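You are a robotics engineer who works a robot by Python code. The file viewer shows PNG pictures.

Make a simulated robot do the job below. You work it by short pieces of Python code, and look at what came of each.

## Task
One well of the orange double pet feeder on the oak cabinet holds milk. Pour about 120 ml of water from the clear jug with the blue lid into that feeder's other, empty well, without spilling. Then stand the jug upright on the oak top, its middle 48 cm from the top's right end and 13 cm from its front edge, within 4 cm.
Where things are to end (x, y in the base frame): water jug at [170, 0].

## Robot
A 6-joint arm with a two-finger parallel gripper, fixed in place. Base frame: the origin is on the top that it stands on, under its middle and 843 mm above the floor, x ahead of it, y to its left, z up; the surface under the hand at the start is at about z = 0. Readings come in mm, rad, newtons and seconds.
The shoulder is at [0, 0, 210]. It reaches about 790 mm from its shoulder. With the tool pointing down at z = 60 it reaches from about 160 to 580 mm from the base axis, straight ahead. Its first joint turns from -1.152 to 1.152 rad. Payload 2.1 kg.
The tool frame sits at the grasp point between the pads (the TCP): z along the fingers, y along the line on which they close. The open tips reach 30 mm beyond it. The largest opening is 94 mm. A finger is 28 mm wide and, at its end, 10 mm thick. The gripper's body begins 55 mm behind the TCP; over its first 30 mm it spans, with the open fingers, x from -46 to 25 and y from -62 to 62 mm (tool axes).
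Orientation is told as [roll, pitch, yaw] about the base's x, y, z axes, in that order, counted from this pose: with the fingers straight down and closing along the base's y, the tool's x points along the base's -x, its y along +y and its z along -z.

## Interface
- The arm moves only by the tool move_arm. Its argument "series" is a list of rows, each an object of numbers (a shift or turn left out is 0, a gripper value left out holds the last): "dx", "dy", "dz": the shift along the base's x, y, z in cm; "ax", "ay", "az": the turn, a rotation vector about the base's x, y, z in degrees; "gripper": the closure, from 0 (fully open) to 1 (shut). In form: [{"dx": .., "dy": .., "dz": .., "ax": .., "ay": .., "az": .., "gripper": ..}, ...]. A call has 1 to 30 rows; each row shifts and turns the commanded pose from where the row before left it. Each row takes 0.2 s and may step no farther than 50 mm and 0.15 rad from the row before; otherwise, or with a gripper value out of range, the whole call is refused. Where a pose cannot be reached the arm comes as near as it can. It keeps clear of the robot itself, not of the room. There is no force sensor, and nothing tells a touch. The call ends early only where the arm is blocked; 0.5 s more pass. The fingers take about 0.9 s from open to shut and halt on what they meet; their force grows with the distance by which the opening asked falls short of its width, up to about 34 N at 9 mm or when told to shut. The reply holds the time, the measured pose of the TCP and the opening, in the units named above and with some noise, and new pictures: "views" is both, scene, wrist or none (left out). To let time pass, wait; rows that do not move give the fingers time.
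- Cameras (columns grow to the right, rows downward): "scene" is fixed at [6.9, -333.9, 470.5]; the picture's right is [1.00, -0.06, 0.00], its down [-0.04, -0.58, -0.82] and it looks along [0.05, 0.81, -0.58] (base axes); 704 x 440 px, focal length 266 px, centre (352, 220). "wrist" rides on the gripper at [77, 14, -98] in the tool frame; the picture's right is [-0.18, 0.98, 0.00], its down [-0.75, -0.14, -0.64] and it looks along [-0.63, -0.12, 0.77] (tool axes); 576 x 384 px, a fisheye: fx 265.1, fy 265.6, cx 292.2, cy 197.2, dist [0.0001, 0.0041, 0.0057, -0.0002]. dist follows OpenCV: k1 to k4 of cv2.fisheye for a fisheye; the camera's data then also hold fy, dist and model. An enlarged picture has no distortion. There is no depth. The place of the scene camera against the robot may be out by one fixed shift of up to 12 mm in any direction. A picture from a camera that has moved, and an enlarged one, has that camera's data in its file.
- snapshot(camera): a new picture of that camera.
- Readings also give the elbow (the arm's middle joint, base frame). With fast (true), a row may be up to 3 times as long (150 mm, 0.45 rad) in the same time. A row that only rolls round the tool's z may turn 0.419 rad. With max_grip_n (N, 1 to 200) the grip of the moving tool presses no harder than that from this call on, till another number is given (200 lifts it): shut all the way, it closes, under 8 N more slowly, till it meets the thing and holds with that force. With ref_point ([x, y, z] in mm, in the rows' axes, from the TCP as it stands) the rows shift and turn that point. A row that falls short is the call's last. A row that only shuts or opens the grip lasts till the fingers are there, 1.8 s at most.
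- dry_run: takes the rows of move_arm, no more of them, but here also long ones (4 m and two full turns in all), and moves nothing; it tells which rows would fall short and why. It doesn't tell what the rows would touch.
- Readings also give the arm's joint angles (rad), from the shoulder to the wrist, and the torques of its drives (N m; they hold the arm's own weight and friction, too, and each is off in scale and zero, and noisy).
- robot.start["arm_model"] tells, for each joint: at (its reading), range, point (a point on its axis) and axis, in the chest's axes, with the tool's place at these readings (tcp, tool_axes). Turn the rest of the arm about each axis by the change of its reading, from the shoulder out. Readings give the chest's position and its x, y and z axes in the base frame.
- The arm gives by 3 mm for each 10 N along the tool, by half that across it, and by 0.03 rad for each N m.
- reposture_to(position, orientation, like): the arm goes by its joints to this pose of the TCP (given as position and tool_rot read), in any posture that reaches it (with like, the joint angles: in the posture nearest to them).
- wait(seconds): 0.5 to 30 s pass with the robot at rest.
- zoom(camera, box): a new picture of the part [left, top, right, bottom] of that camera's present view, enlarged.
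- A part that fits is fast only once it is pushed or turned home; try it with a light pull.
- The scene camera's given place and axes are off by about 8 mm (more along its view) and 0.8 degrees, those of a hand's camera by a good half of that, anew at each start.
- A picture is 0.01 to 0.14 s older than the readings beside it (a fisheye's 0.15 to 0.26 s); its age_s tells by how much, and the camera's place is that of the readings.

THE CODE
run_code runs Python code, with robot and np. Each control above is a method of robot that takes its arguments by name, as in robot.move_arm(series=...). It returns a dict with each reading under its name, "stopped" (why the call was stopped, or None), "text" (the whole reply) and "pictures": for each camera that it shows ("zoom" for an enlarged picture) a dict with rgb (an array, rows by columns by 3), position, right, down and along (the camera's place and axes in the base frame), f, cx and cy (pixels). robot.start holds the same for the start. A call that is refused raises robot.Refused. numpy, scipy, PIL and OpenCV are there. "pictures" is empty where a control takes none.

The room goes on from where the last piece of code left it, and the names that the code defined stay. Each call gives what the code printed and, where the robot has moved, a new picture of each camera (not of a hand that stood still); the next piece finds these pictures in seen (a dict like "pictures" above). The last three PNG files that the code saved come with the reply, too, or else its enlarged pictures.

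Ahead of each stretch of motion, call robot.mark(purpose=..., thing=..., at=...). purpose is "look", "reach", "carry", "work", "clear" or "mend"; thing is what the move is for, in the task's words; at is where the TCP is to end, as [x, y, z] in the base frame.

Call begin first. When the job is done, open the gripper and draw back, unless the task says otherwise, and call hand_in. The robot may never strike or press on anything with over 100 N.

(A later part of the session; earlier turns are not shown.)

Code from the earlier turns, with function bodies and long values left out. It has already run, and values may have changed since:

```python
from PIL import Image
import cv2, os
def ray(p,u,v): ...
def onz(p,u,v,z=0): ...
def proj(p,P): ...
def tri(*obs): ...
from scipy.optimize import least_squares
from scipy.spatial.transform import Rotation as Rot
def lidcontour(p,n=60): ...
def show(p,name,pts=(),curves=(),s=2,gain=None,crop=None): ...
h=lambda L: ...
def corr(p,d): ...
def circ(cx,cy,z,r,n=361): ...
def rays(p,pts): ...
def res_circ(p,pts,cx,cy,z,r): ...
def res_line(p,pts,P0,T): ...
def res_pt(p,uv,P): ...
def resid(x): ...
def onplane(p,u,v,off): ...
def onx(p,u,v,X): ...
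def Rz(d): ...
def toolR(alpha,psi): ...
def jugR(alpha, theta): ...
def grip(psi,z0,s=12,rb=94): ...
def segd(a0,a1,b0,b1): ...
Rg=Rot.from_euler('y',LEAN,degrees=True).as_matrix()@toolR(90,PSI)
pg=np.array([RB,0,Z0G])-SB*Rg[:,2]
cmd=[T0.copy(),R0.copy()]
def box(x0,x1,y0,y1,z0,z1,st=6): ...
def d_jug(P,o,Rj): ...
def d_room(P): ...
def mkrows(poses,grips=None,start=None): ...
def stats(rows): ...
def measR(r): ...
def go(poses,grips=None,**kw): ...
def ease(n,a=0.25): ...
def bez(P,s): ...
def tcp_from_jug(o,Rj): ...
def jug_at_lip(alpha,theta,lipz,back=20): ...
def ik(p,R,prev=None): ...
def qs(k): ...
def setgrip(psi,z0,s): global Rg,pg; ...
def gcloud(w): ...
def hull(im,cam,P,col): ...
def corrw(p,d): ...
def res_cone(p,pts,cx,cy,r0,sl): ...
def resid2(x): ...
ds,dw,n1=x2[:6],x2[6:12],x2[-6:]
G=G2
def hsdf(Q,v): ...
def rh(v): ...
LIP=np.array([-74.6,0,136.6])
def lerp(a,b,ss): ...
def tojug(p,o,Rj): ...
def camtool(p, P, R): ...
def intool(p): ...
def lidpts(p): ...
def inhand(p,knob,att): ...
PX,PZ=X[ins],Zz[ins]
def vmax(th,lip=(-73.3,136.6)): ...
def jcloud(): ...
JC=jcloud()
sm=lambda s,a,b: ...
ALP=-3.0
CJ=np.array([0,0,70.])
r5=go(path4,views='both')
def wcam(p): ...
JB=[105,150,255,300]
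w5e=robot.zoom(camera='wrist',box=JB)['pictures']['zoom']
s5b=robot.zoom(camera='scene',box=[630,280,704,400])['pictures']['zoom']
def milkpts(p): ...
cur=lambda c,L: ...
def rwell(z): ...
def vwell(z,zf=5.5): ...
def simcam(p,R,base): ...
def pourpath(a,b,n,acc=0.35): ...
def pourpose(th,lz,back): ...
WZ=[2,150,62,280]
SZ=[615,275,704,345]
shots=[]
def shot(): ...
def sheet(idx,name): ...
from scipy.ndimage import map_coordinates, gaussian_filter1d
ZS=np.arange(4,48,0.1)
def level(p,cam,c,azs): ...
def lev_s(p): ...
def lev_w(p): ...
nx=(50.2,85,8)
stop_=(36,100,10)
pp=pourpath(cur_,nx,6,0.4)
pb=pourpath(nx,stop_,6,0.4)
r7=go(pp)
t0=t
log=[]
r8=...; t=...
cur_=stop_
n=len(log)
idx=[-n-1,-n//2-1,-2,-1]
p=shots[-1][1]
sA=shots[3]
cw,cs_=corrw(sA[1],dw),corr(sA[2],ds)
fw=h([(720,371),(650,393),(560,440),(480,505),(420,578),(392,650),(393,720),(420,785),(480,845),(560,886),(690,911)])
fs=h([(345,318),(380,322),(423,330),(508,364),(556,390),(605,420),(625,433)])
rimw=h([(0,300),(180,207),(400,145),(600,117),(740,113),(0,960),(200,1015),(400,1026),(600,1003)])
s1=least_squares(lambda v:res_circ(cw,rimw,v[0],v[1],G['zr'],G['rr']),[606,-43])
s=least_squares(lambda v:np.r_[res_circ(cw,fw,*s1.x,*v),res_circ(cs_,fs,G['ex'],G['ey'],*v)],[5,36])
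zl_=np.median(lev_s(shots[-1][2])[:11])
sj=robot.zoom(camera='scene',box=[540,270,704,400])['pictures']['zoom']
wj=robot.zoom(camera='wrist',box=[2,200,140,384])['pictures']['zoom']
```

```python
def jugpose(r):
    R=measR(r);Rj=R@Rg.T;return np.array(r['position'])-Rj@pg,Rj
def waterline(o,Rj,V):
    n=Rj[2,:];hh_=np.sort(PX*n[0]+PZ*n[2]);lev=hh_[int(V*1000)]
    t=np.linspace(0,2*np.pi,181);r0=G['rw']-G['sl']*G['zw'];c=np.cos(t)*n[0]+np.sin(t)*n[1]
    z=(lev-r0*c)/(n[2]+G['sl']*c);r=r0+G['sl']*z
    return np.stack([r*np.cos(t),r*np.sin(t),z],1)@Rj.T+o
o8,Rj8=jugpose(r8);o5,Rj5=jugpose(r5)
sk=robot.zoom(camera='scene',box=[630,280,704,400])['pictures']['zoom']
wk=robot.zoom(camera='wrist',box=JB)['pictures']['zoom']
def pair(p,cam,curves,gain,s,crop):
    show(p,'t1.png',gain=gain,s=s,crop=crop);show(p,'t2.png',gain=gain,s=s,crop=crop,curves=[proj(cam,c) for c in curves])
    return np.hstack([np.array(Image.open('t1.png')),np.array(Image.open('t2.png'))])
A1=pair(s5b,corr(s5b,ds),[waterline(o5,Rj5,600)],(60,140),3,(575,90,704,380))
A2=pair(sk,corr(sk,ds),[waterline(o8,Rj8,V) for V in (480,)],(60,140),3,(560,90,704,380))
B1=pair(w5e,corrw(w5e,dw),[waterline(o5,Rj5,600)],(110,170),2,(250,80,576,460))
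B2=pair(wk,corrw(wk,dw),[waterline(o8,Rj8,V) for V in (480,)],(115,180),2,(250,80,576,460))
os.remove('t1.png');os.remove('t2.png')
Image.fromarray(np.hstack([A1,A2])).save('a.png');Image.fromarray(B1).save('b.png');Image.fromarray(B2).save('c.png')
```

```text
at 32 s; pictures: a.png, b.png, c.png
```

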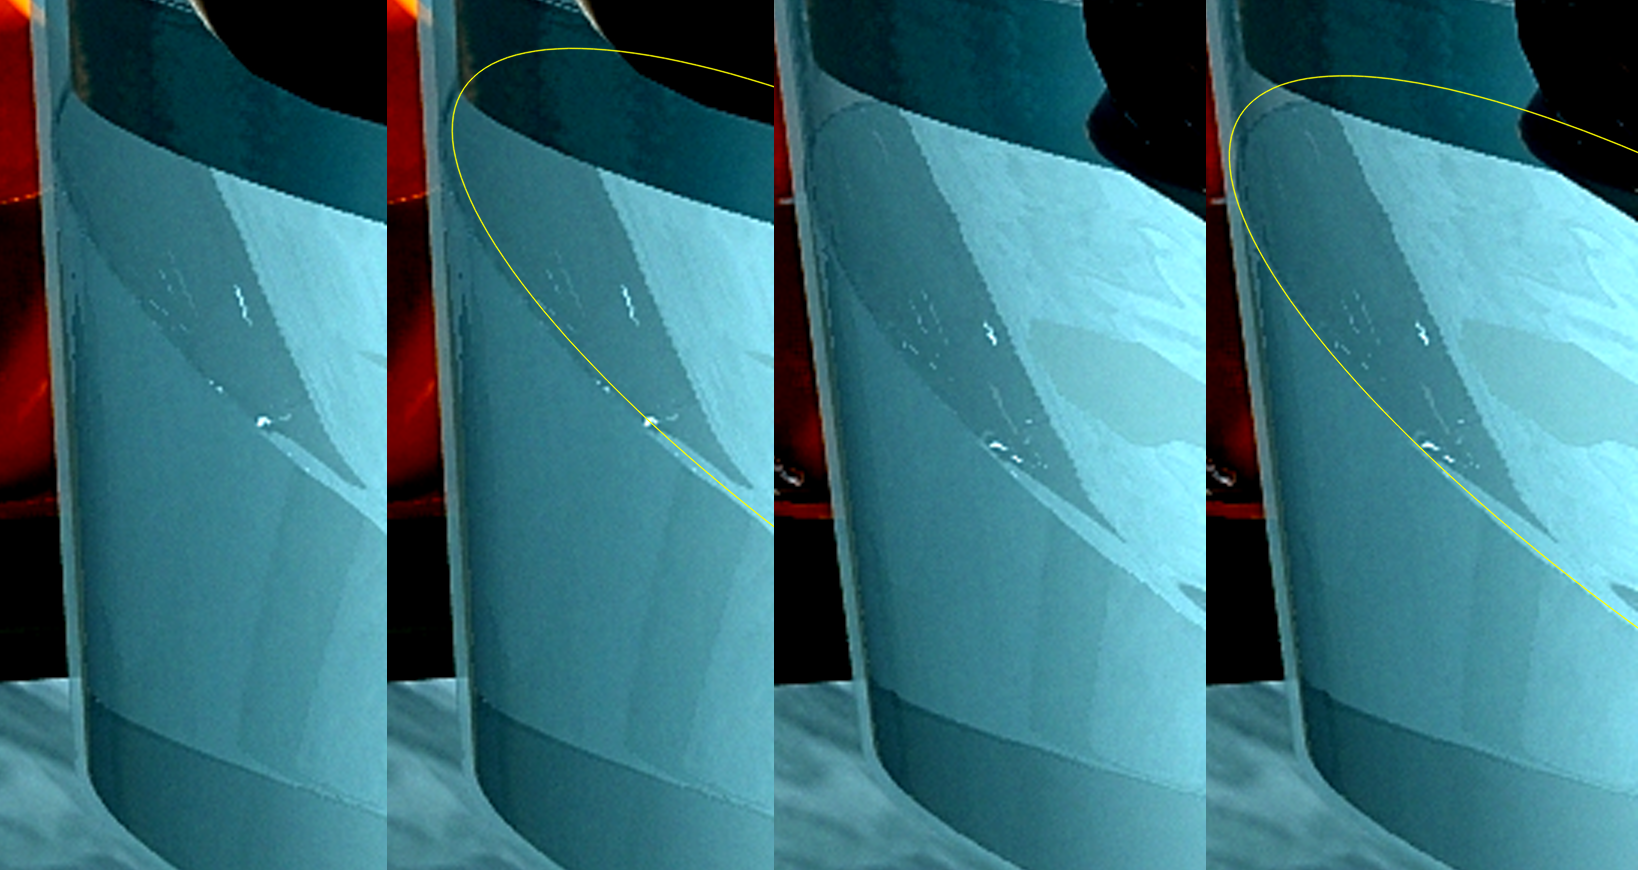

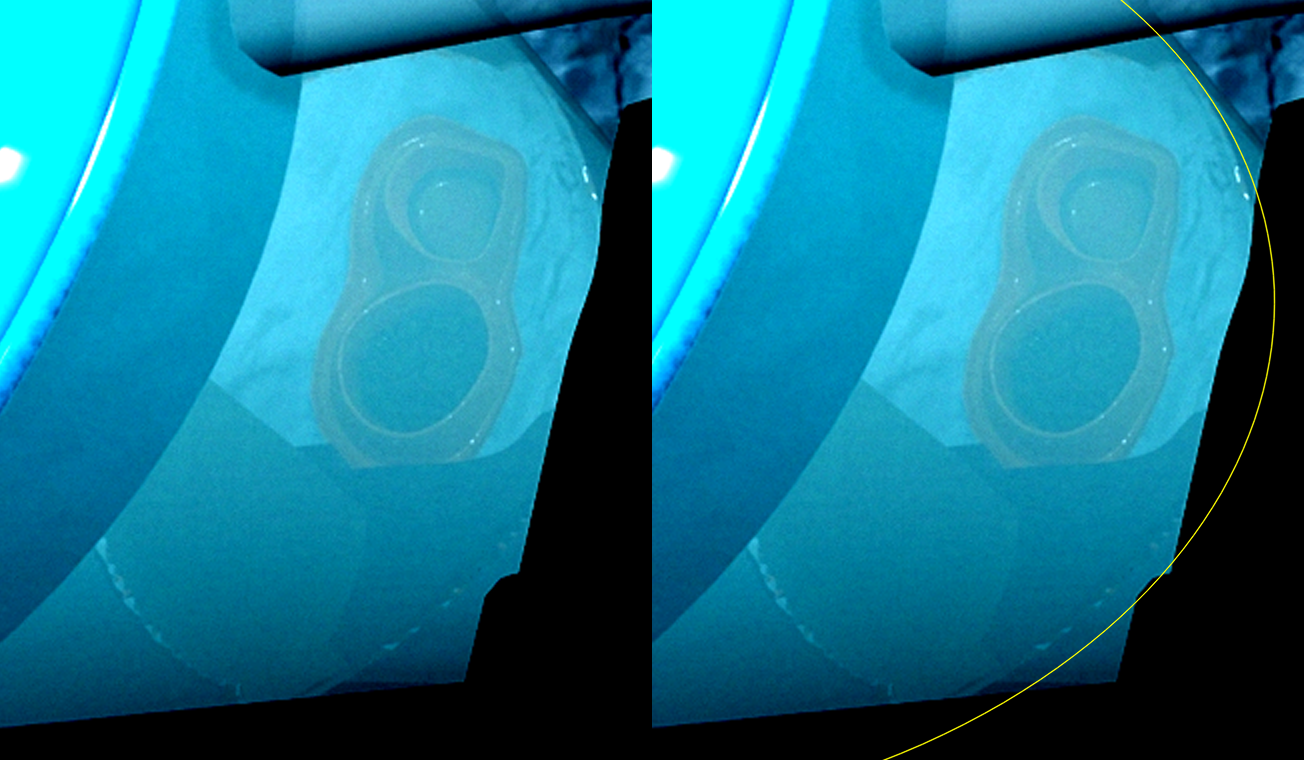

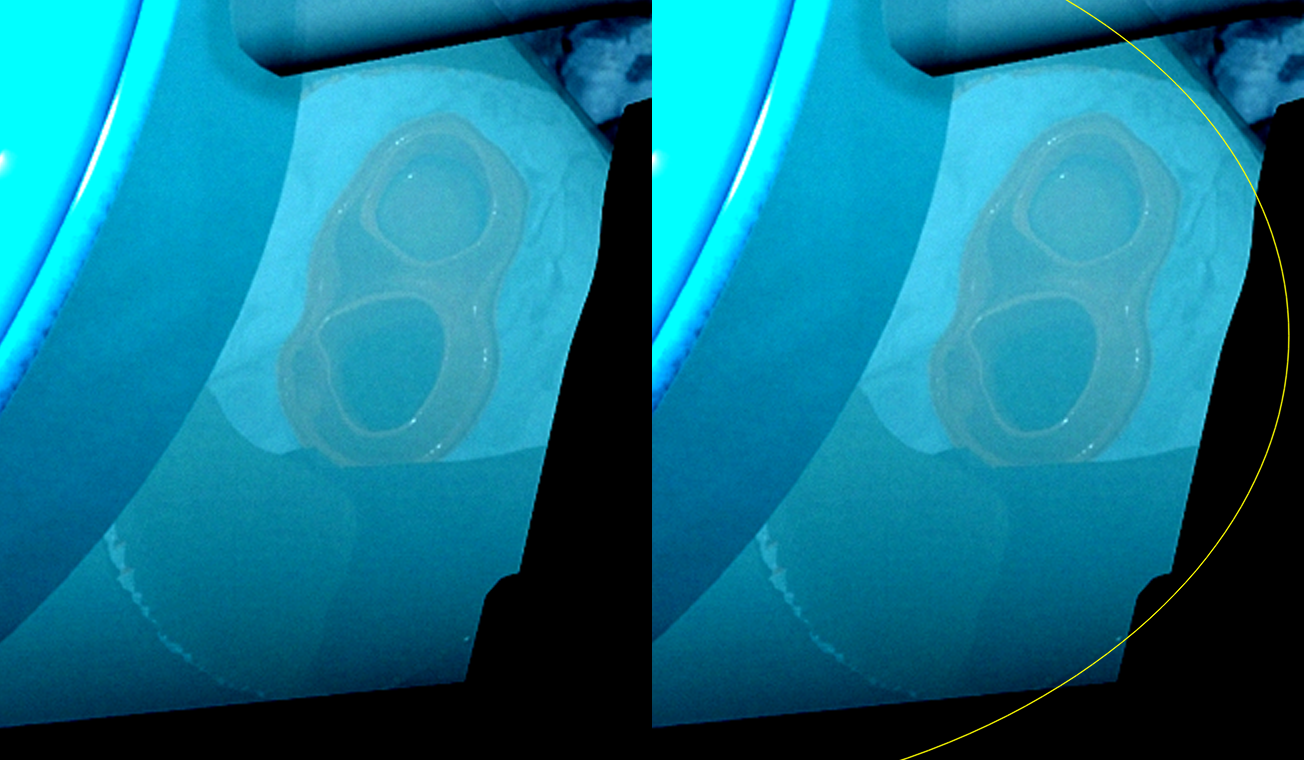

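```python
def cv_(L,xo,x0): return np.array([((u-xo)/3+x0,v/3+90) for u,v in L])
D5=dict(side=cv_([(32,20),(48,270),(62,500),(77,760)],0,575),sk=cv_([(90,112),(150,144),(215,171),(300,199),(385,222)],0,575),bot=cv_([(92,800),(130,836),(178,868)],0,575),wl=cv_([(100,262),(150,322),(215,388),(265,432),(320,478),(385,530)],0,575))
D8=dict(side=cv_([(785,20),(812,270),(838,500),(866,750)],774,560),sk=cv_([(830,78),(907,113),(1000,143),(1120,171)],774,560),bot=cv_([(885,785),(930,822),(1003,868)],774,560),wl=cv_([(860,305),(920,380),(985,443),(1060,510),(1130,572),(1204,630)],774,560))
def fitj(v):
    out=[]
    for D,p,o,Rj,w in((D5,s5b,o5,Rj5,v[0:6]),(D8,sk,o8,Rj8,v[6:12])):
        cam=tojug(corr(p,ds),o+w[:3]+v[14:17],Rot.from_rotvec(np.radians(w[3:])).as_matrix()@Rj)
        out+=[res_cone(cam,D['side'],0,0,G['r0'],G['sl'])/.4,res_circ(cam,D['sk'],0,0,v[12],v[13])/.3,res_circ(cam,D['bot'],0,0,2,G['r0']-.5)/.5,w[:3]/1.0,w[3:]/.2]
    return np.concatenate(out+[[(v[12]-115)/5,(v[13]-54.5)/1],v[14:17]/3])
s=least_squares(fitj,np.r_[np.zeros(12),115,54.5,0,0,0]);v=s.x;print(v.round(1),s.fun.round(1))
for D,p,o,Rj,w in((D5,s5b,o5,Rj5,v[0:6]),(D8,sk,o8,Rj8,v[6:12])):
    Rc=Rot.from_rotvec(np.radians(w[3:])).as_matrix()@Rj;cam=tojug(corr(p,ds),o+w[:3]+v[14:17],Rc);oo,DD=rays(cam,D['wl']);n=Rc[2,:];Vs=[]
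    for d in DD:
        Xs=oo+np.outer(np.arange(500,900,.05),d);f=np.hypot(Xs[:,0],Xs[:,1])-(G['rw']+G['sl']*(Xs[:,2]-G['zw']));i=np.argmax(f<0)
        Vs.append(((PX*n[0]+PZ*n[2])<Xs[i]@n).sum()/1e3)
    print(np.round(Vs),np.mean(Vs[1:]).round())
```

```text
[-1.000e-01  1.500e+00  0.000e+00 -2.000e-01 -1.000e-01  1.000e-01
  2.000e-01 -1.400e+00  0.000e+00 -0.000e+00  1.000e-01 -0.000e+00
  1.095e+02  5.510e+01  1.100e+00  6.000e-01  8.000e-01] [ 0.9  0.3 -0.1 -0.3  0.1 -0.3 -0.8 -0.4  0.8 -0.4  0.5  1.5 -0.1  1.5
  0.  -1.  -0.6  0.5 -0.3 -0.2 -0.4 -0.5 -0.  -0.4 -0.4  1.3 -0.8 -0.4
 -0.6  0.2 -1.4  0.  -0.1  0.3 -0.2 -1.1  0.6  0.4  0.2  0.3]
[551. 563. 570. 575. 578. 578.] 573.0
[436. 447. 458. 463. 459. 458.] 457.0
at 32 s; pictures: none, as the robot has not moved
```

```python
CF=np.array([173,-2,0.]);ALF=62
oS,RjS=jug_at_lip(ALP,*cur_);c0=oS+RjS@CJ;c3=CF+CJ+[0,0,9]
ss=ease(30,0.27);jp=[]
for s in ss:
    Rj=jugR(ALP+(ALF-ALP)*sm(s,0.1,0.97),cur_[0]*(1-sm(s*.5+.5*s**.7,0,0.48)))
    c=bez([c0,c0+[-15,0,125],[330,-75,165],c3+[8,-3,75],c3],s);jp.append((c-Rj@CJ,Rj))
path6=[tcp_from_jug(*k) for k in jp]
cs=np.array([c0,c0]+[o+Rj@CJ for o,Rj in jp]+[c3]);acc=np.diff(cs,2,axis=0)/0.04/1000
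for i,((o,Rj),(p,R)) in enumerate(zip(jp,path6)):
    print(o.round(0),(o+Rj@LIP).round(0),round(float(np.degrees(np.arccos(Rj[2,2])))),qs(ik(p,R)),d_room(JC@Rj.T+o),np.linalg.norm(acc[i+1] if i+1<len(acc) else 0).round(2))
print(stats(mkrows(path6)),robot.dry_run(series=mkrows(path6))['text'])
```

```text
[ 598. -193.   34.] [605. -53. 100.] 36 [ 0.35  0.65  2.25 -0.04  0.45  2.54] {'table': 19, 'feeder': 10, 'wall': 292, 'base': 477, 'box': 426} 0.04
[ 597. -193.   36.] [605. -53. 103.] 36 [ 0.35  0.64  2.25 -0.03  0.45  2.54] {'table': 20, 'feeder': 11, 'wall': 292, 'base': 477, 'box': 427} 0.07
[ 597. -193.   40.] [604. -53. 108.] 35 [ 0.35  0.63  2.23 -0.02  0.45  2.53] {'table': 23, 'feeder': 14, 'wall': 292, 'base': 477, 'box': 427} 0.09
[ 594. -191.   48.] [602. -53. 119.] 34 [0.36 0.6  2.21 0.02 0.46 2.51] {'table': 26, 'feeder': 18, 'wall': 292, 'base': 477, 'box': 427} 0.09
[ 590. -188.   57.] [597. -52. 133.] 32 [0.38 0.57 2.18 0.08 0.47 2.48] {'table': 33, 'feeder': 21, 'wall': 292, 'base': 475, 'box': 426} 0.11
[ 581. -182.   67.] [588. -51. 152.] 28 [0.4  0.53 2.16 0.19 0.49 2.43] {'table': 43, 'feeder': 28, 'wall': 291, 'base': 467, 'box': 422} 0.13
[ 567. -172.   76.] [573. -50. 172.] 23 [0.44 0.48 2.15 0.32 0.53 2.36] {'table': 56, 'feeder': 33, 'wall': 289, 'base': 453, 'box': 415} 0.13
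[ 550. -161.   84.] [552. -48. 191.] 18 [0.49 0.43 2.14 0.49 0.6  2.27] {'table': 68, 'feeder': 33, 'wall': 287, 'base': 434, 'box': 404} 0.11
[ 528. -148.   90.] [527. -45. 207.] 13 [0.54 0.39 2.16 0.64 0.69 2.19] {'table': 79, 'feeder': 30, 'wall': 285, 'base': 412, 'box': 384} 0.09
[ 504. -134.   94.] [498. -42. 220.] 8 [0.59 0.36 2.18 0.76 0.79 2.11] {'table': 87, 'feeder': 35, 'wall': 281, 'base': 387, 'box': 359} 0.07
[ 478. -121.   97.] [467. -38. 228.] 4 [0.64 0.34 2.2  0.85 0.9  2.05] {'table': 93, 'feeder': 41, 'wall': 277, 'base': 360, 'box': 330} 0.06
[ 450. -108.   99.] [434. -32. 234.] 1 [0.69 0.32 2.22 0.92 1.01 1.99] {'table': 97, 'feeder': 45, 'wall': 272, 'base': 332, 'box': 301} 0.04
[421. -97.  99.] [401. -25. 235.] 0 [0.73 0.29 2.24 0.96 1.12 1.93] {'table': 98, 'feeder': 46, 'wall': 265, 'base': 303, 'box': 272} 0.03
[392. -87.  97.] [366. -17. 234.] 0 [0.76 0.26 2.26 0.99 1.22 1.86] {'table': 97, 'feeder': 45, 'wall': 257, 'base': 273, 'box': 243} 0.03
[364. -77.  95.] [331. -10. 231.] 0 [0.79 0.24 2.28 1.01 1.32 1.79] {'table': 94, 'feeder': 48, 'wall': 249, 'base': 243, 'box': 215} 0.03
[336. -67.  91.] [298.  -3. 228.] 0 [0.82 0.22 2.31 1.02 1.41 1.73] {'table': 91, 'feeder': 61, 'wall': 242, 'base': 213, 'box': 187} 0.04
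[309. -57.  87.] [266.   3. 223.] 0 [0.84 0.2  2.34 1.03 1.51 1.67] {'table': 86, 'feeder': 80, 'wall': 233, 'base': 185, 'box': 161} 0.04
[284. -47.  82.] [235.   9. 218.] 0 [0.85 0.2  2.37 1.03 1.59 1.62] {'table': 81, 'feeder': 91, 'wall': 224, 'base': 159, 'box': 137} 0.05
[261. -38.  75.] [208.  14. 212.] 0 [0.86 0.19 2.4  1.03 1.67 1.58] {'table': 75, 'feeder': 105, 'wall': 214, 'base': 135, 'box': 115} 0.06
[240. -30.  69.] [183.  18. 205.] 0 [0.86 0.19 2.44 1.02 1.74 1.53] {'table': 68, 'feeder': 121, 'wall': 206, 'base': 112, 'box': 97} 0.07
[221. -22.  61.] [161.  22. 198.] 0 [0.86 0.2  2.49 1.02 1.8  1.5 ] {'table': 61, 'feeder': 135, 'wall': 198, 'base': 92, 'box': 81} 0.08
[205. -16.  53.] [143.  25. 189.] 0 [0.86 0.22 2.54 1.01 1.84 1.47] {'table': 52, 'feeder': 143, 'wall': 192, 'base': 74, 'box': 68} 0.09
[192. -10.  44.] [128.  28. 180.] 0 [0.86 0.24 2.6  1.   1.88 1.44] {'table': 43, 'feeder': 146, 'wall': 186, 'base': 59, 'box': 59} 0.1
[183.  -7.  34.] [118.  30. 171.] 0 [0.86 0.27 2.66 1.   1.9  1.43] {'table': 34, 'feeder': 149, 'wall': 183, 'base': 50, 'box': 53} 0.1
[178.  -4.  26.] [112.  31. 162.] 0 [0.86 0.31 2.71 0.99 1.91 1.42] {'table': 25, 'feeder': 149, 'wall': 180, 'base': 43, 'box': 50} 0.08
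[175.  -3.  19.] [109.  32. 155.] 0 [0.87 0.34 2.76 0.99 1.92 1.42] {'table': 18, 'feeder': 149, 'wall': 179, 'base': 40, 'box': 48} 0.07
[174.  -2.  14.] [108.  33. 150.] 0 [0.87 0.37 2.79 0.99 1.92 1.41] {'table': 13, 'feeder': 148, 'wall': 178, 'base': 38, 'box': 47} 0.06
[173.  -2.  10.] [107.  33. 147.] 0 [0.87 0.39 2.81 0.99 1.92 1.41] {'table': 10, 'feeder': 147, 'wall': 178, 'base': 38, 'box': 46} 0.05
[173.  -2.   9.] [107.  33. 146.] 0 [0.87 0.39 2.82 0.99 1.92 1.41] {'table': 9, 'feeder': 147, 'wall': 178, 'base': 37, 'box': 46} 0.03
[173.  -2.   9.] [107.  33. 146.] 0 [0.87 0.39 2.82 0.99 1.92 1.41] {'table': 9, 'feeder': 147, 'wall': 178, 'base': 37, 'box': 46} 0.0
(30, np.float64(23.8), np.float64(0.101)) every row is in reach
at 32 s; pictures: scene, wrist
```

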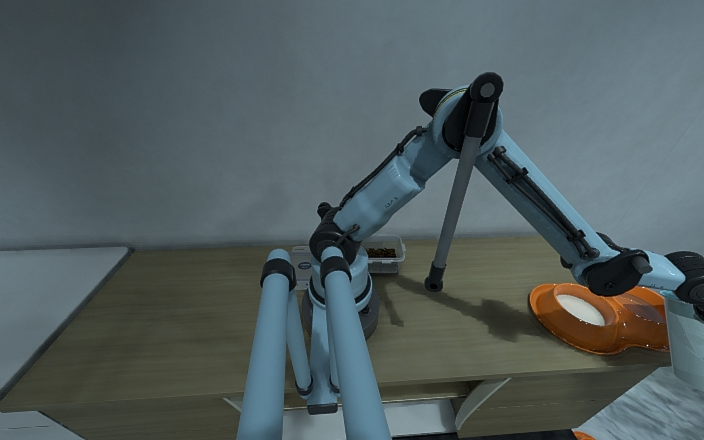

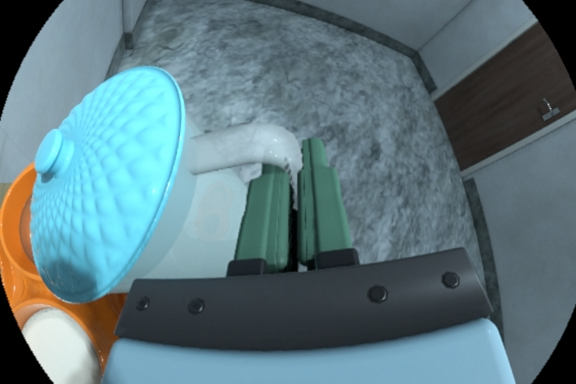

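```python
c3=CF+CJ+[0,0,-0.8];jp=[]
for s in ss:
    Rj=jugR(ALP+(ALF-ALP)*sm(s,0.12,0.97),cur_[0]*(1-sm(s*.5+.5*s**.7,0,0.45)))
    c=bez([c0,c0+[0,-5,135],[400,-290,110],c3+[5,-3,95],c3],s);jp.append((c-Rj@CJ,Rj))
path6=[tcp_from_jug(*k) for k in jp]
lips=np.array([o+Rj@LIP for o,Rj in jp]);dm=np.linalg.norm(lips[:,:2]-[G['mx'],G['my']],axis=1).min()
rooms=[d_room(JC@Rj.T+o) for o,Rj in jp];Q=np.array([qs(ik(*k)) for k in path6])
print('spout to milk centre',dm.round(0),'feeder',[r['feeder'] for r in rooms],'table',[r['table'] for r in rooms],'base',min(r['base'] for r in rooms),Q.min(0),Q.max(0),stats(mkrows(path6)),[round(float(o[2]),1) for o,_ in jp[-6:]])
dr=robot.dry_run(series=mkrows(path6))['text'];print(dr)
if 'every row' in dr and min(r['feeder'] for r in rooms[4:])>=18 and dm>52:
    robot.mark(purpose='carry',thing='water jug',at=[round(float(v)) for v in path6[-1][0]])
    r9=go(path6,views='both')
    w9c=robot.zoom(camera='wrist',box=[25,60,215,310])['pictures']['zoom']
    s9=robot.zoom(camera='scene',box=[360,220,520,360])['pictures']['zoom']
    s9b=robot.zoom(camera='scene',box=[510,260,704,380])['pictures']['zoom']
```

```text
spout to milk centre 62.0 feeder [10, 11, 15, 20, 25, 32, 42, 51, 56, 53, 49, 47, 46, 48, 53, 61, 67, 76, 89, 105, 121, 137, 141, 145, 146, 146, 145, 145, 144, 144] table [19, 20, 23, 28, 36, 46, 57, 67, 75, 80, 84, 85, 84, 81, 78, 75, 71, 67, 62, 57, 52, 45, 37, 28, 19, 10, 4, 1, 0, 0] base 37 [ 0.35  0.32  2.11 -0.04  0.45  1.41] [0.93 0.65 2.87 1.03 1.92 2.54] (30, np.float64(30.5), np.float64(0.105)) [19.1, 11.0, 4.8, 1.0, -0.6, -0.8]
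every row is in reach
stopped None t 38.6 pos [252.2, -60.2, 95.5] err [ 0.2 -0.7  2.1] roterr [ 0.34  0.02 -0.29] w 8.0 
q [0.871, 0.447, 0.0, 2.866, 0.995, 1.922, 1.421] tq [-0.73, -6.6, 0.16, -2.21, 0.13, 0.31, -0.02]
at 39 s; pictures: scene, wrist, 108_zoom.png, 109_zoom.png, 110_zoom.png
```

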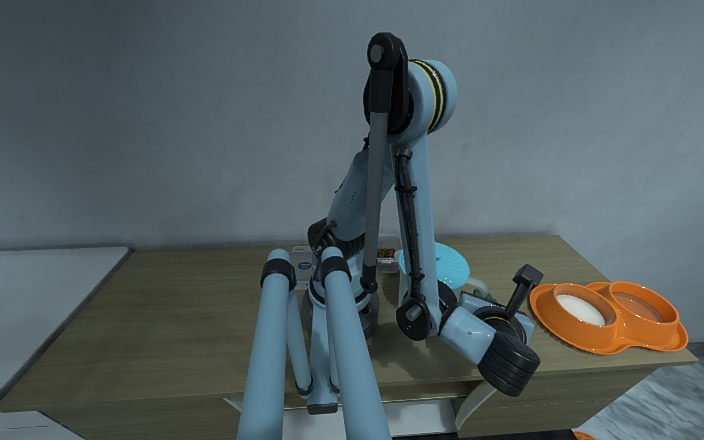

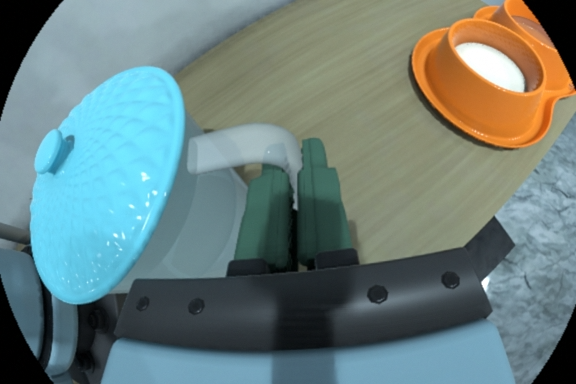

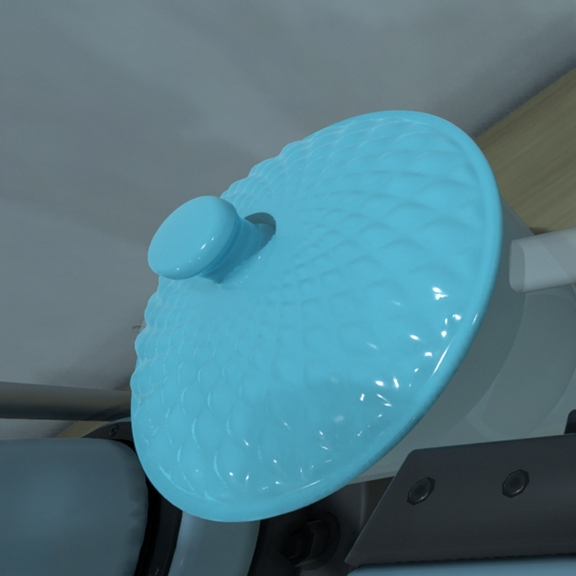

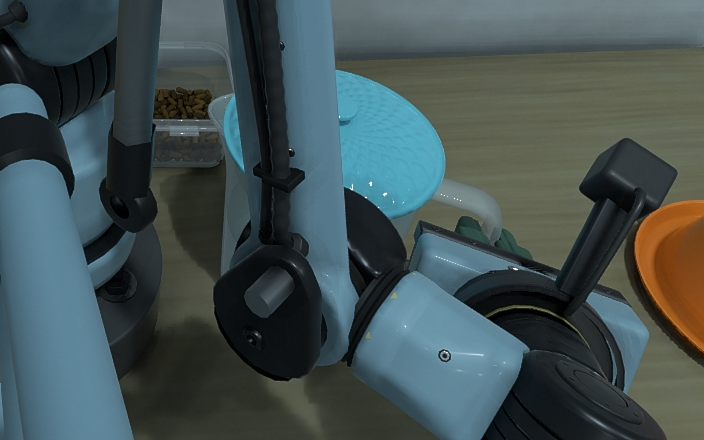

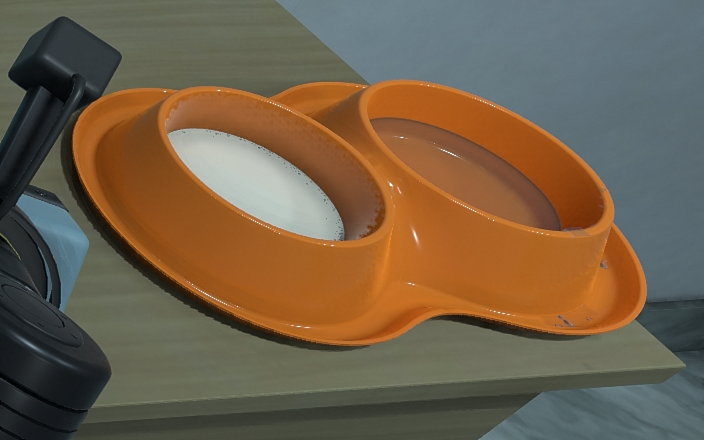

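```python
RjF=jugR(ALF,0);p0,Ra=cmd[0].copy(),cmd[1].copy();zt=Ra[:,2];Uu=RjF[:,0]
pE=p0-55*zt+75*Uu+[0,0,85];ss2=ease(13,0.35);path7=[];gr7=[]
for s in ss2:
    path7.append((bez([p0,p0-50*zt+[0,0,1],p0-75*zt+20*Uu+[0,0,12],pE],s),Rz(-16*sm(s,0,0.9))@Ra));gr7.append(round(0.66*(1-sm(s,0.5,1.0)),3))
cl=[np.round(d_jug(gcloud(94*(1-g))@R.T+p,CF,RjF),1).tolist() for (p,R),g in zip(path7,gr7)]
Q=np.array([qs(ik(*k)) for k in path7]);print(pE.round(0),cl,gr7,Q.max(0),stats(mkrows(path7)))
dr=robot.dry_run(series=mkrows(path7,gr7))['text'];print(dr)
if 'every row' in dr and min(min(c) for c in cl)>=3.5:
    robot.mark(purpose='clear',thing='water jug',at=[round(float(v)) for v in pE])
    ro=go([tuple(cmd)],[0.66])
    if ro['width']>28:
        r10=go(path7,gr7,views='both')
        s10=robot.zoom(camera='scene',box=[360,220,520,360])['pictures']['zoom']
        w10=robot.zoom(camera='wrist',box=[60,60,280,280])['pictures']['zoom']
```

```text
[ 297. -137.  207.] [[10.2, 5.7], [10.9, 5.8], [13.2, 5.9], [16.0, 3.0], [21.1, 3.9], [28.5, 11.7], [38.2, 23.5], [43.0, 31.7], [46.1, 38.3], [54.9, 49.7], [65.9, 61.3], [72.3, 67.6], [73.4, 68.8]] [np.float64(0.66), np.float64(0.66), np.float64(0.66), np.float64(0.66), np.float64(0.66), np.float64(0.66), np.float64(0.634), np.float64(0.469), np.float64(0.242), np.float64(0.073), np.float64(0.01), np.float64(0.0), np.float64(0.0)] [1.03 0.45 2.87 1.02 1.96 1.52] (13, np.float64(20.8), np.float64(0.054))
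every row is in reach
at 39 s; pictures: scene, wrist
```

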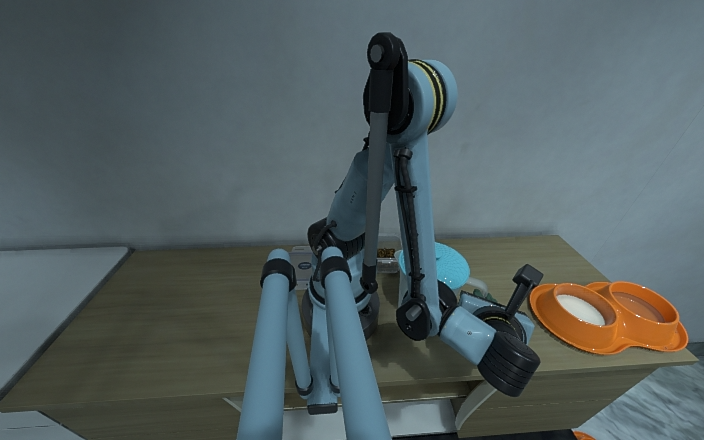

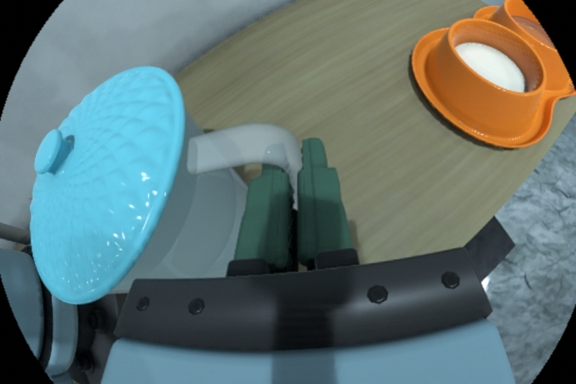

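```python
Vv=RjF[:,1];path7=[];gr7=[];ss2=ease(14,0.35)
for s in ss2:
    path7.append((bez([p0,p0-42*Vv-3*Uu+[0,0,14],p0-72*Vv+2*Uu+[0,0,22],pE],s),Rz(-16*sm(s,0,0.75))@Ra));gr7.append(float(round(0.66*(1-sm(s,0.55,1.0)),3)))
cl=[np.round(d_jug(gcloud(94*(1-g))@R.T+p,CF,RjF),1).tolist() for (p,R),g in zip(path7,gr7)]
Q=np.array([qs(ik(*k)) for k in path7]);print(cl,Q.max(0),stats(mkrows(path7)))
dr=robot.dry_run(series=mkrows(path7,gr7))['text'];print(dr)
if 'every row' in dr and min(min(c) for c in cl)>=5:
    robot.mark(purpose='clear',thing='water jug',at=[round(float(v)) for v in pE])
    ro=go([tuple(cmd)],[0.66])
    if ro['width']>28:
        r10=go(path7,gr7,views='both')
        s10=robot.zoom(camera='scene',box=[360,220,520,360])['pictures']['zoom']
        w10=robot.zoom(camera='wrist',box=[60,60,280,280])['pictures']['zoom']
```

```text
[[10.0, 5.9], [10.5, 6.6], [11.3, 8.8], [14.1, 9.0], [17.8, 6.7], [21.8, 10.7], [28.9, 15.6], [36.0, 21.2], [39.5, 28.4], [42.3, 34.7], [51.8, 46.6], [64.8, 60.1], [72.1, 67.5], [73.4, 68.8]] [1.07 0.45 2.87 1.02 1.96 1.52] (14, np.float64(24.3), np.float64(0.06))
every row is in reach
stopped None t 39.4 pos [252.8, -60.0, 92.3] err [ 0.8 -0.5 -1.1] roterr [-0.2   0.13  0.23] w 31.8 
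q [0.866, 0.452, 0.0, 2.868, 0.988, 1.923, 1.414] tq [-0.43, -7.38, 0.23, -2.49, 0.83, 0.18, -0.16]
stopped None t 42.6 pos [298.2, -137.5, 205.6] err [ 0.7 -0.4 -1.1] roterr [-0.25 -0.13  0.03] w 92.9 
q [0.955, 0.087, 0.0, 2.218, 1.016, 1.758, 1.517] tq [-0.18, -6.9, 0.24, -5.25, 1.01, 0.13, -0.11]
at 43 s; pictures: scene, wrist, 117_zoom.png, 118_zoom.png
```

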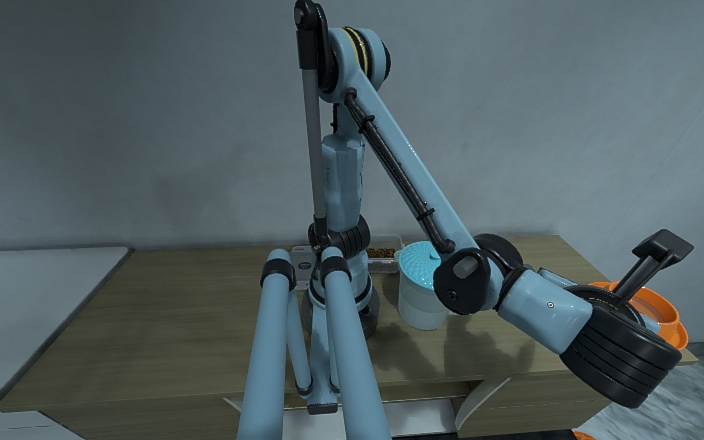

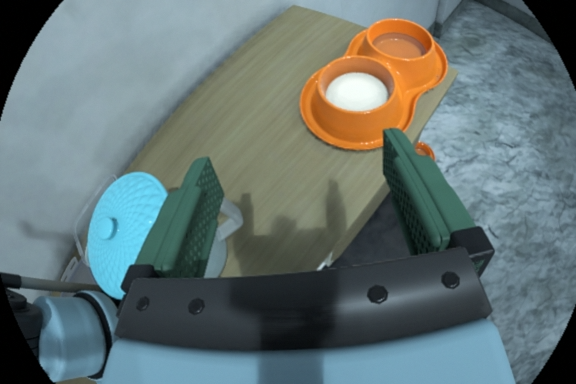

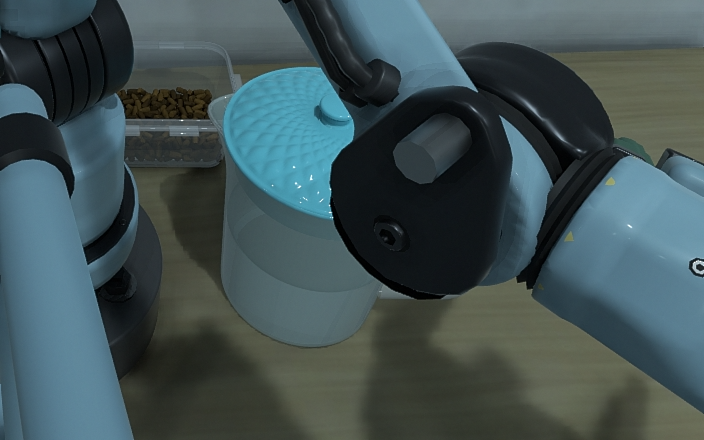

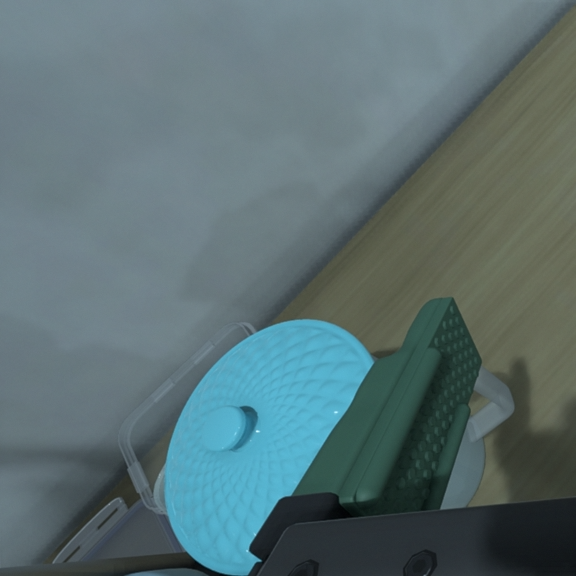

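```python
c=corr(s10,ds)
bot=np.array([(223,282),(237,312),(270,337),(308,347),(345,339),(368,316)],float);wl=np.array([(230,236),(245,265),(280,286),(315,292),(350,285)],float)
s=least_squares(lambda v:res_circ(c,bot,*v,2,G['r0']-.5),[173,0]);cf=s.x;print('base centre',cf.round(1),'from right end',round(G['xr']-cf[0]),'from front',round(cf[1]-G['yf']))
print('knob by wrist',onz(corrw(w10,dw),223,428,G['zk']).round(1))
s=least_squares(lambda v:res_circ(c,wl,*cf,v[0],G['rw']+G['sl']*(v[0]-G['zw'])),[62]);zz=np.linspace(s.x[0],G['zw'],50)
print('level',s.x.round(1),'poured',round(np.trapezoid(np.pi*(G['rw']+G['sl']*(zz-G['zw']))**2,zz)/1e3))
wf=robot.zoom(camera='wrist',box=[290,5,470,170])['pictures']['zoom']
print('well level',np.median(lev_s(s9b)[:12]))
show(s10,'a.png',gain=(30,170),curves=[proj(c,circ(*cf,s.x[0],52.5)),proj(c,circ(*cf,138,63.5))]);show(wf,'b.png')
```

```text
base centre [174.7  -0.2] from right end 479 from front 138
knob by wrist [174.3   1.1 162.4]
level [60.3] poured 136
well level 24.949999999999925
at 43 s; pictures: a.png, b.png
```

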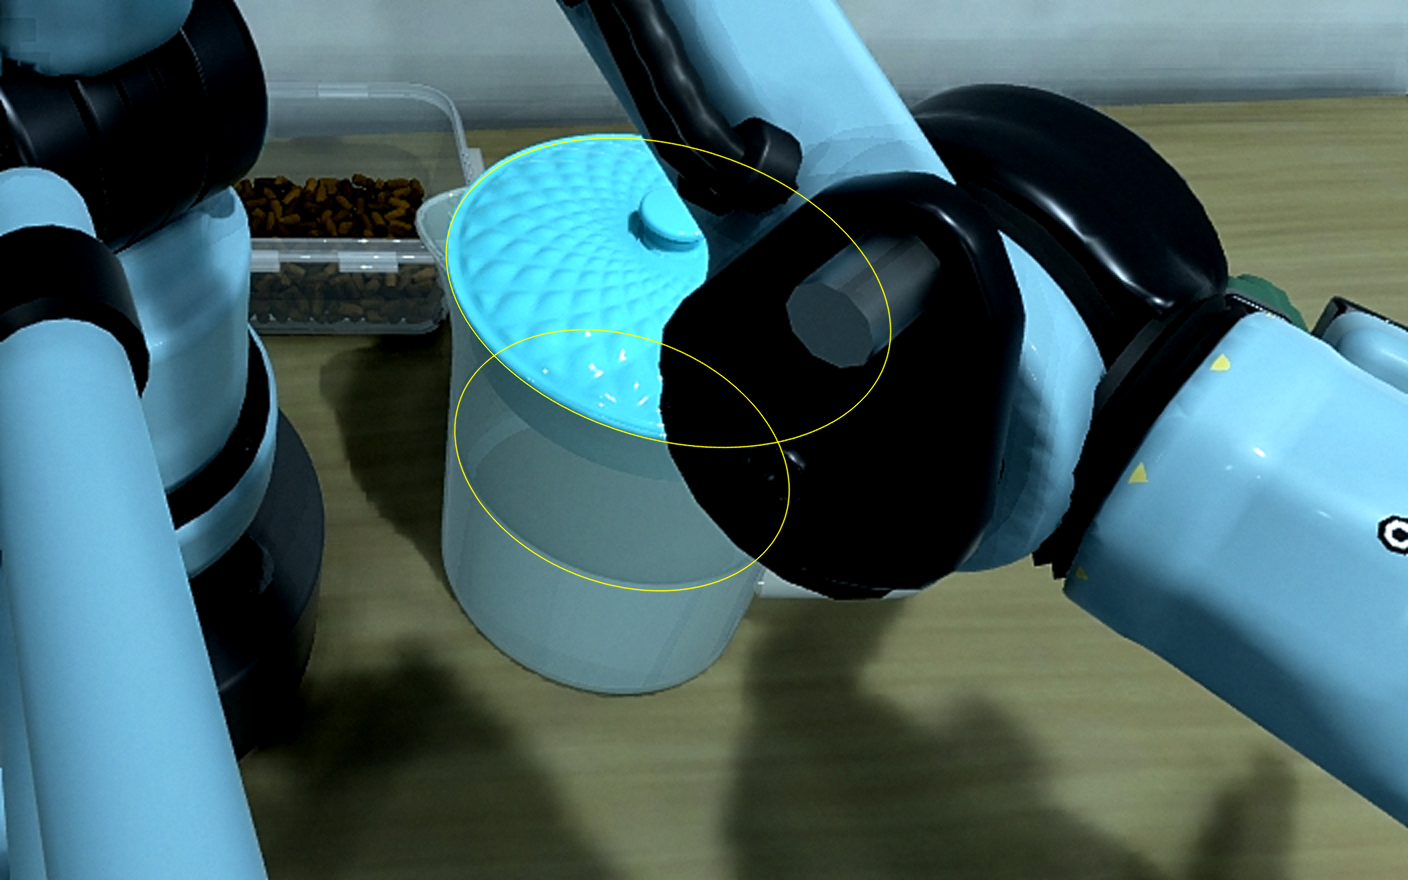

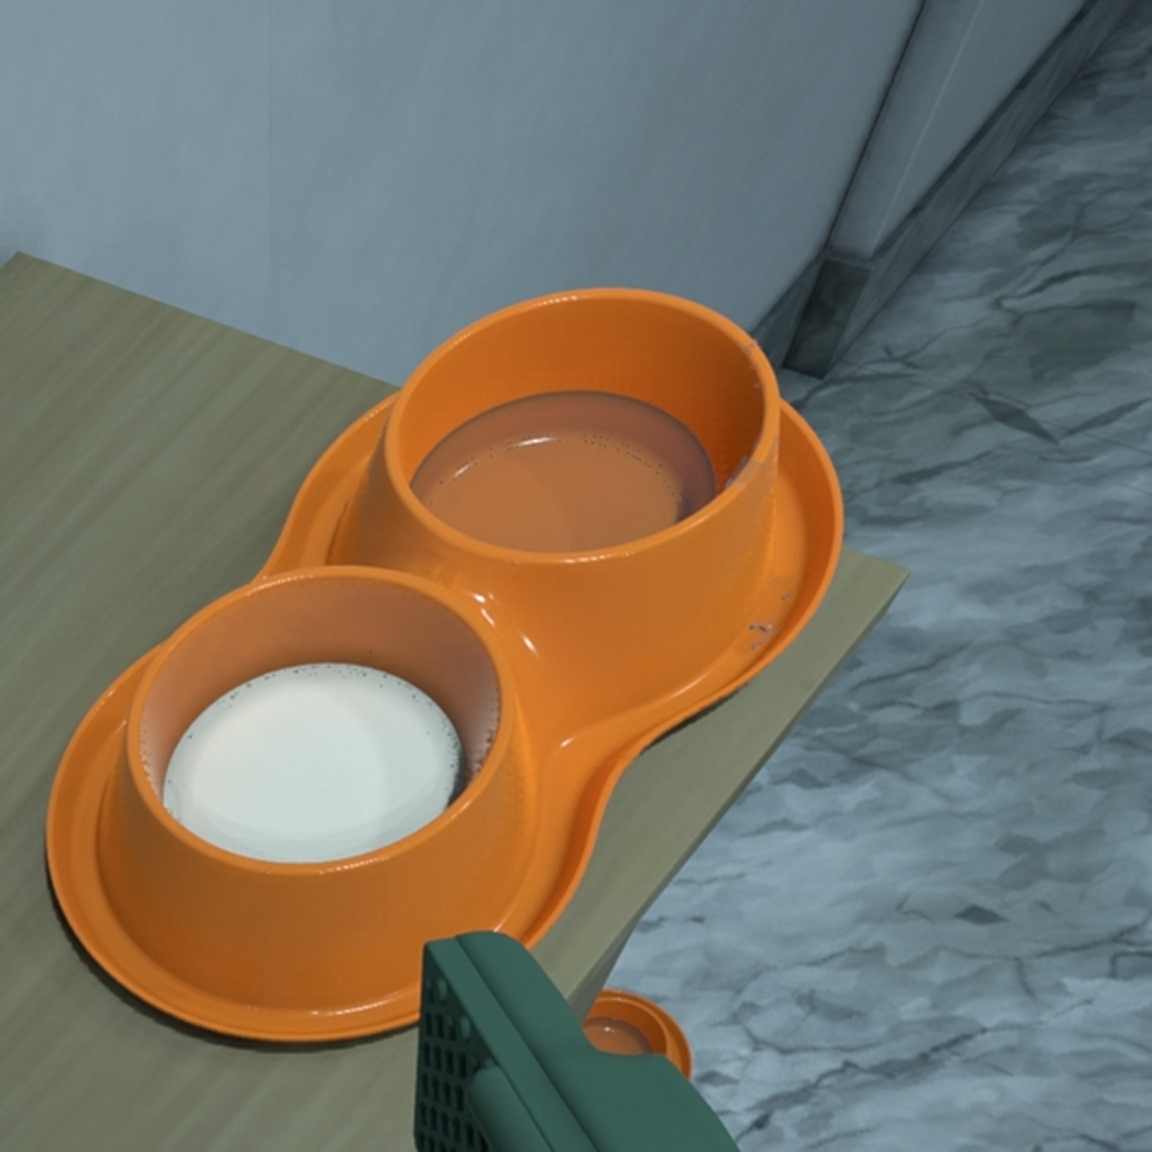

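```python
sq=robot.zoom(camera='scene',box=[388,262,462,336])['pictures']['zoom'];show(sq,'a.png',gain=(60,140))
wq=robot.zoom(camera='wrist',box=[385,60,500,200])['pictures']['zoom'];show(wq,'b.png')
show(w5e,'c.png',gain=(125,175),s=5,crop=(390,130,530,330))
```

```text
at 43 s; pictures: a.png, b.png, c.png
```

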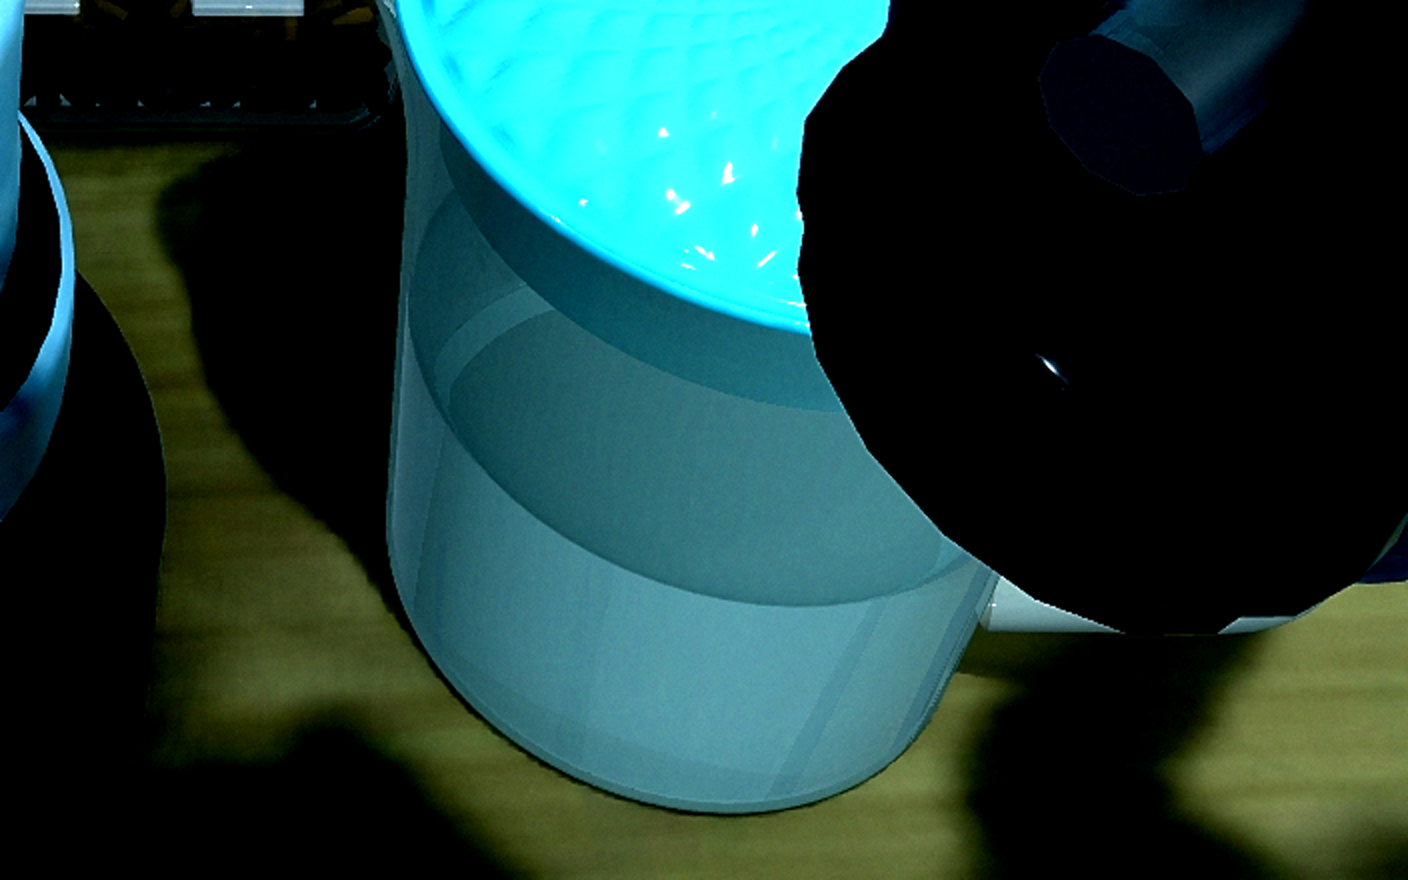

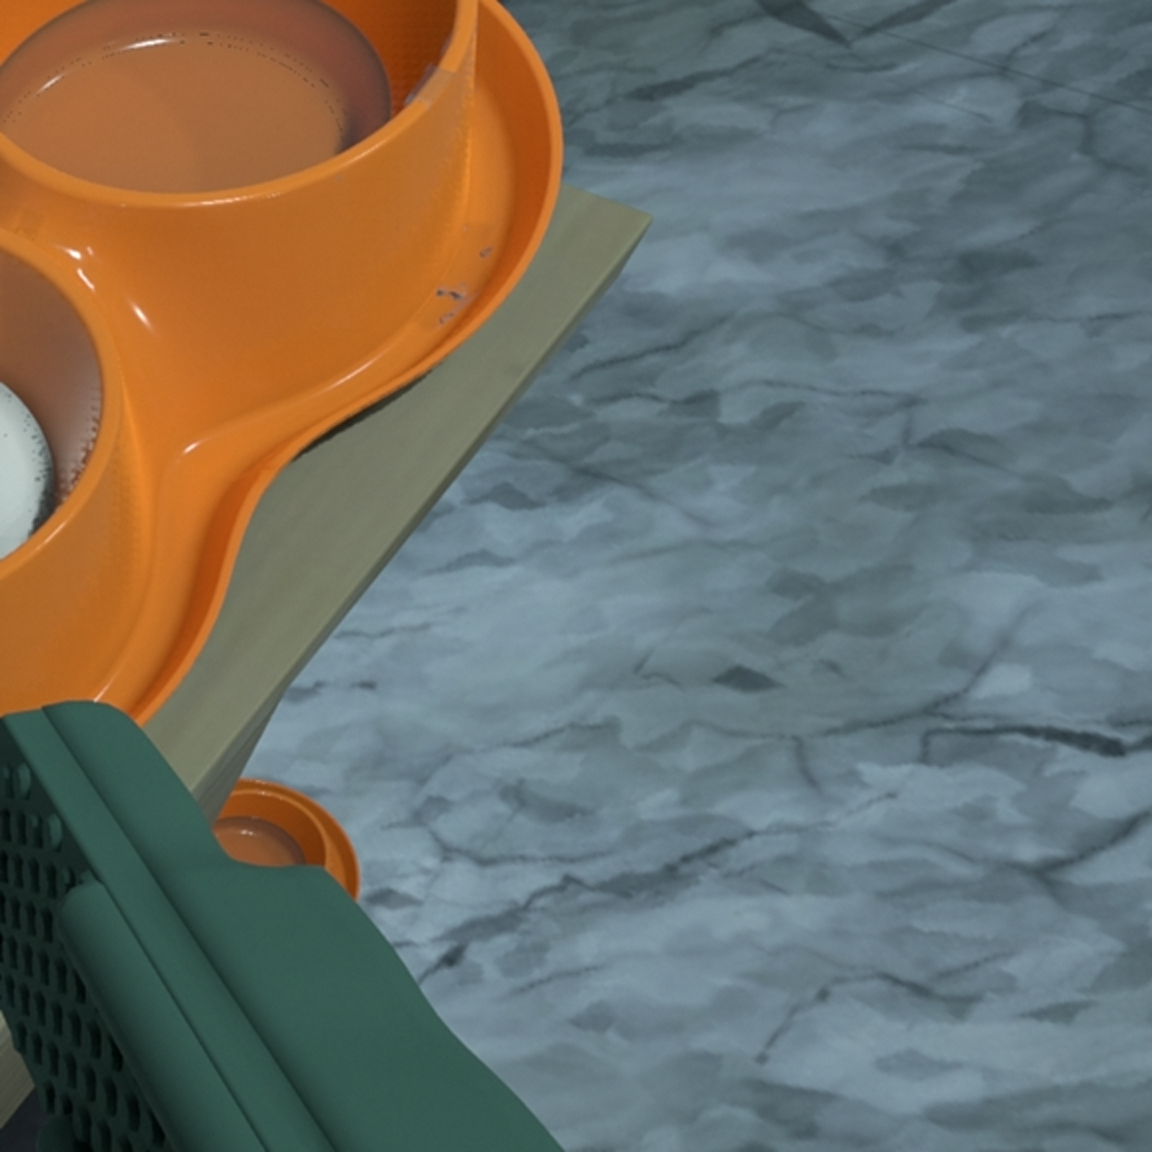

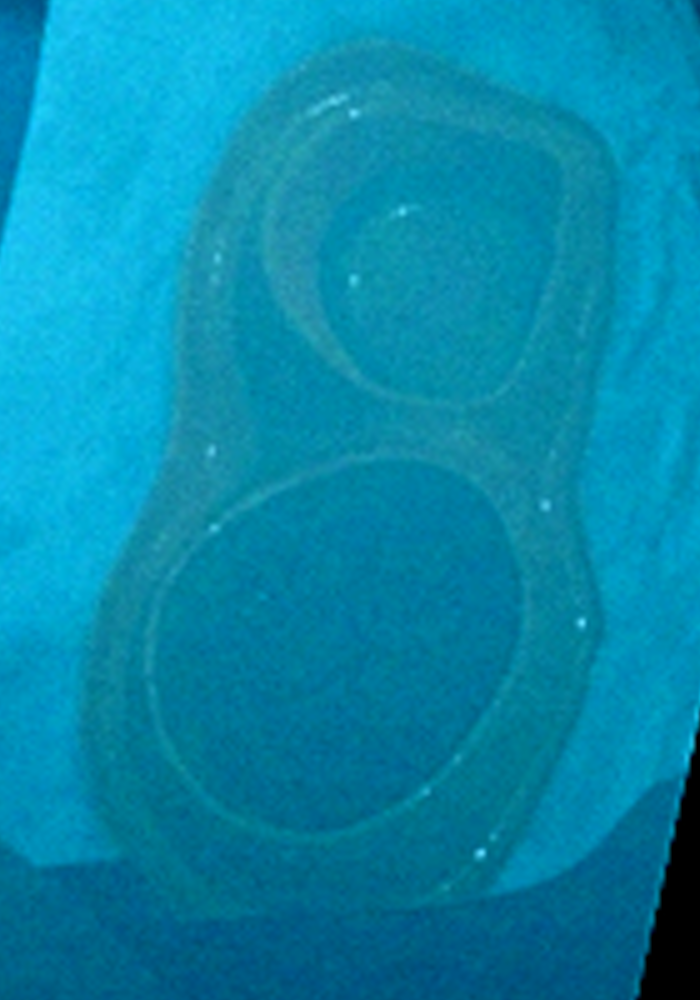

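```python
c=corr(sq,ds)
bot=h([(400,595),(450,683),(540,760),(640,803),(730,813),(830,797),(900,755)]);wl=h([(410,320),(435,400),(490,478),(570,540),(680,589),(800,606),(900,592),(425,232)]);lid=h([(410,50),(470,155),(560,235),(680,298),(800,333)])
s=least_squares(lambda v:np.r_[res_circ(c,bot,v[0],v[1],2,G['r0']-.5),res_circ(c,lid,v[0],v[1],G['zl'],G['rl']),res_circ(c,wl,v[0],v[1],v[2],G['rw']+G['sl']*(v[2]-G['zw']))],[174,0,62]);zz=np.linspace(s.x[2],G['zw'],50)
print(s.x.round(1),s.fun.round(1),'poured',round(np.trapezoid(np.pi*(G['rw']+G['sl']*(zz-G['zw']))**2,zz)/1e3))
```

```text
[ 1.745e+02 -1.000e-01  6.310e+01] [-0.2 -0.1 -0.1 -0.2  0.2 -0.  -0.2  0.6  0.1 -0.   0.   0.1 -0.2 -0.
 -0.2  0.  -0.   0.1  0.1 -0.1] poured 111
at 43 s; pictures: none, as the robot has not moved
```

Request:
hand_in()

```text
Handed in.
```

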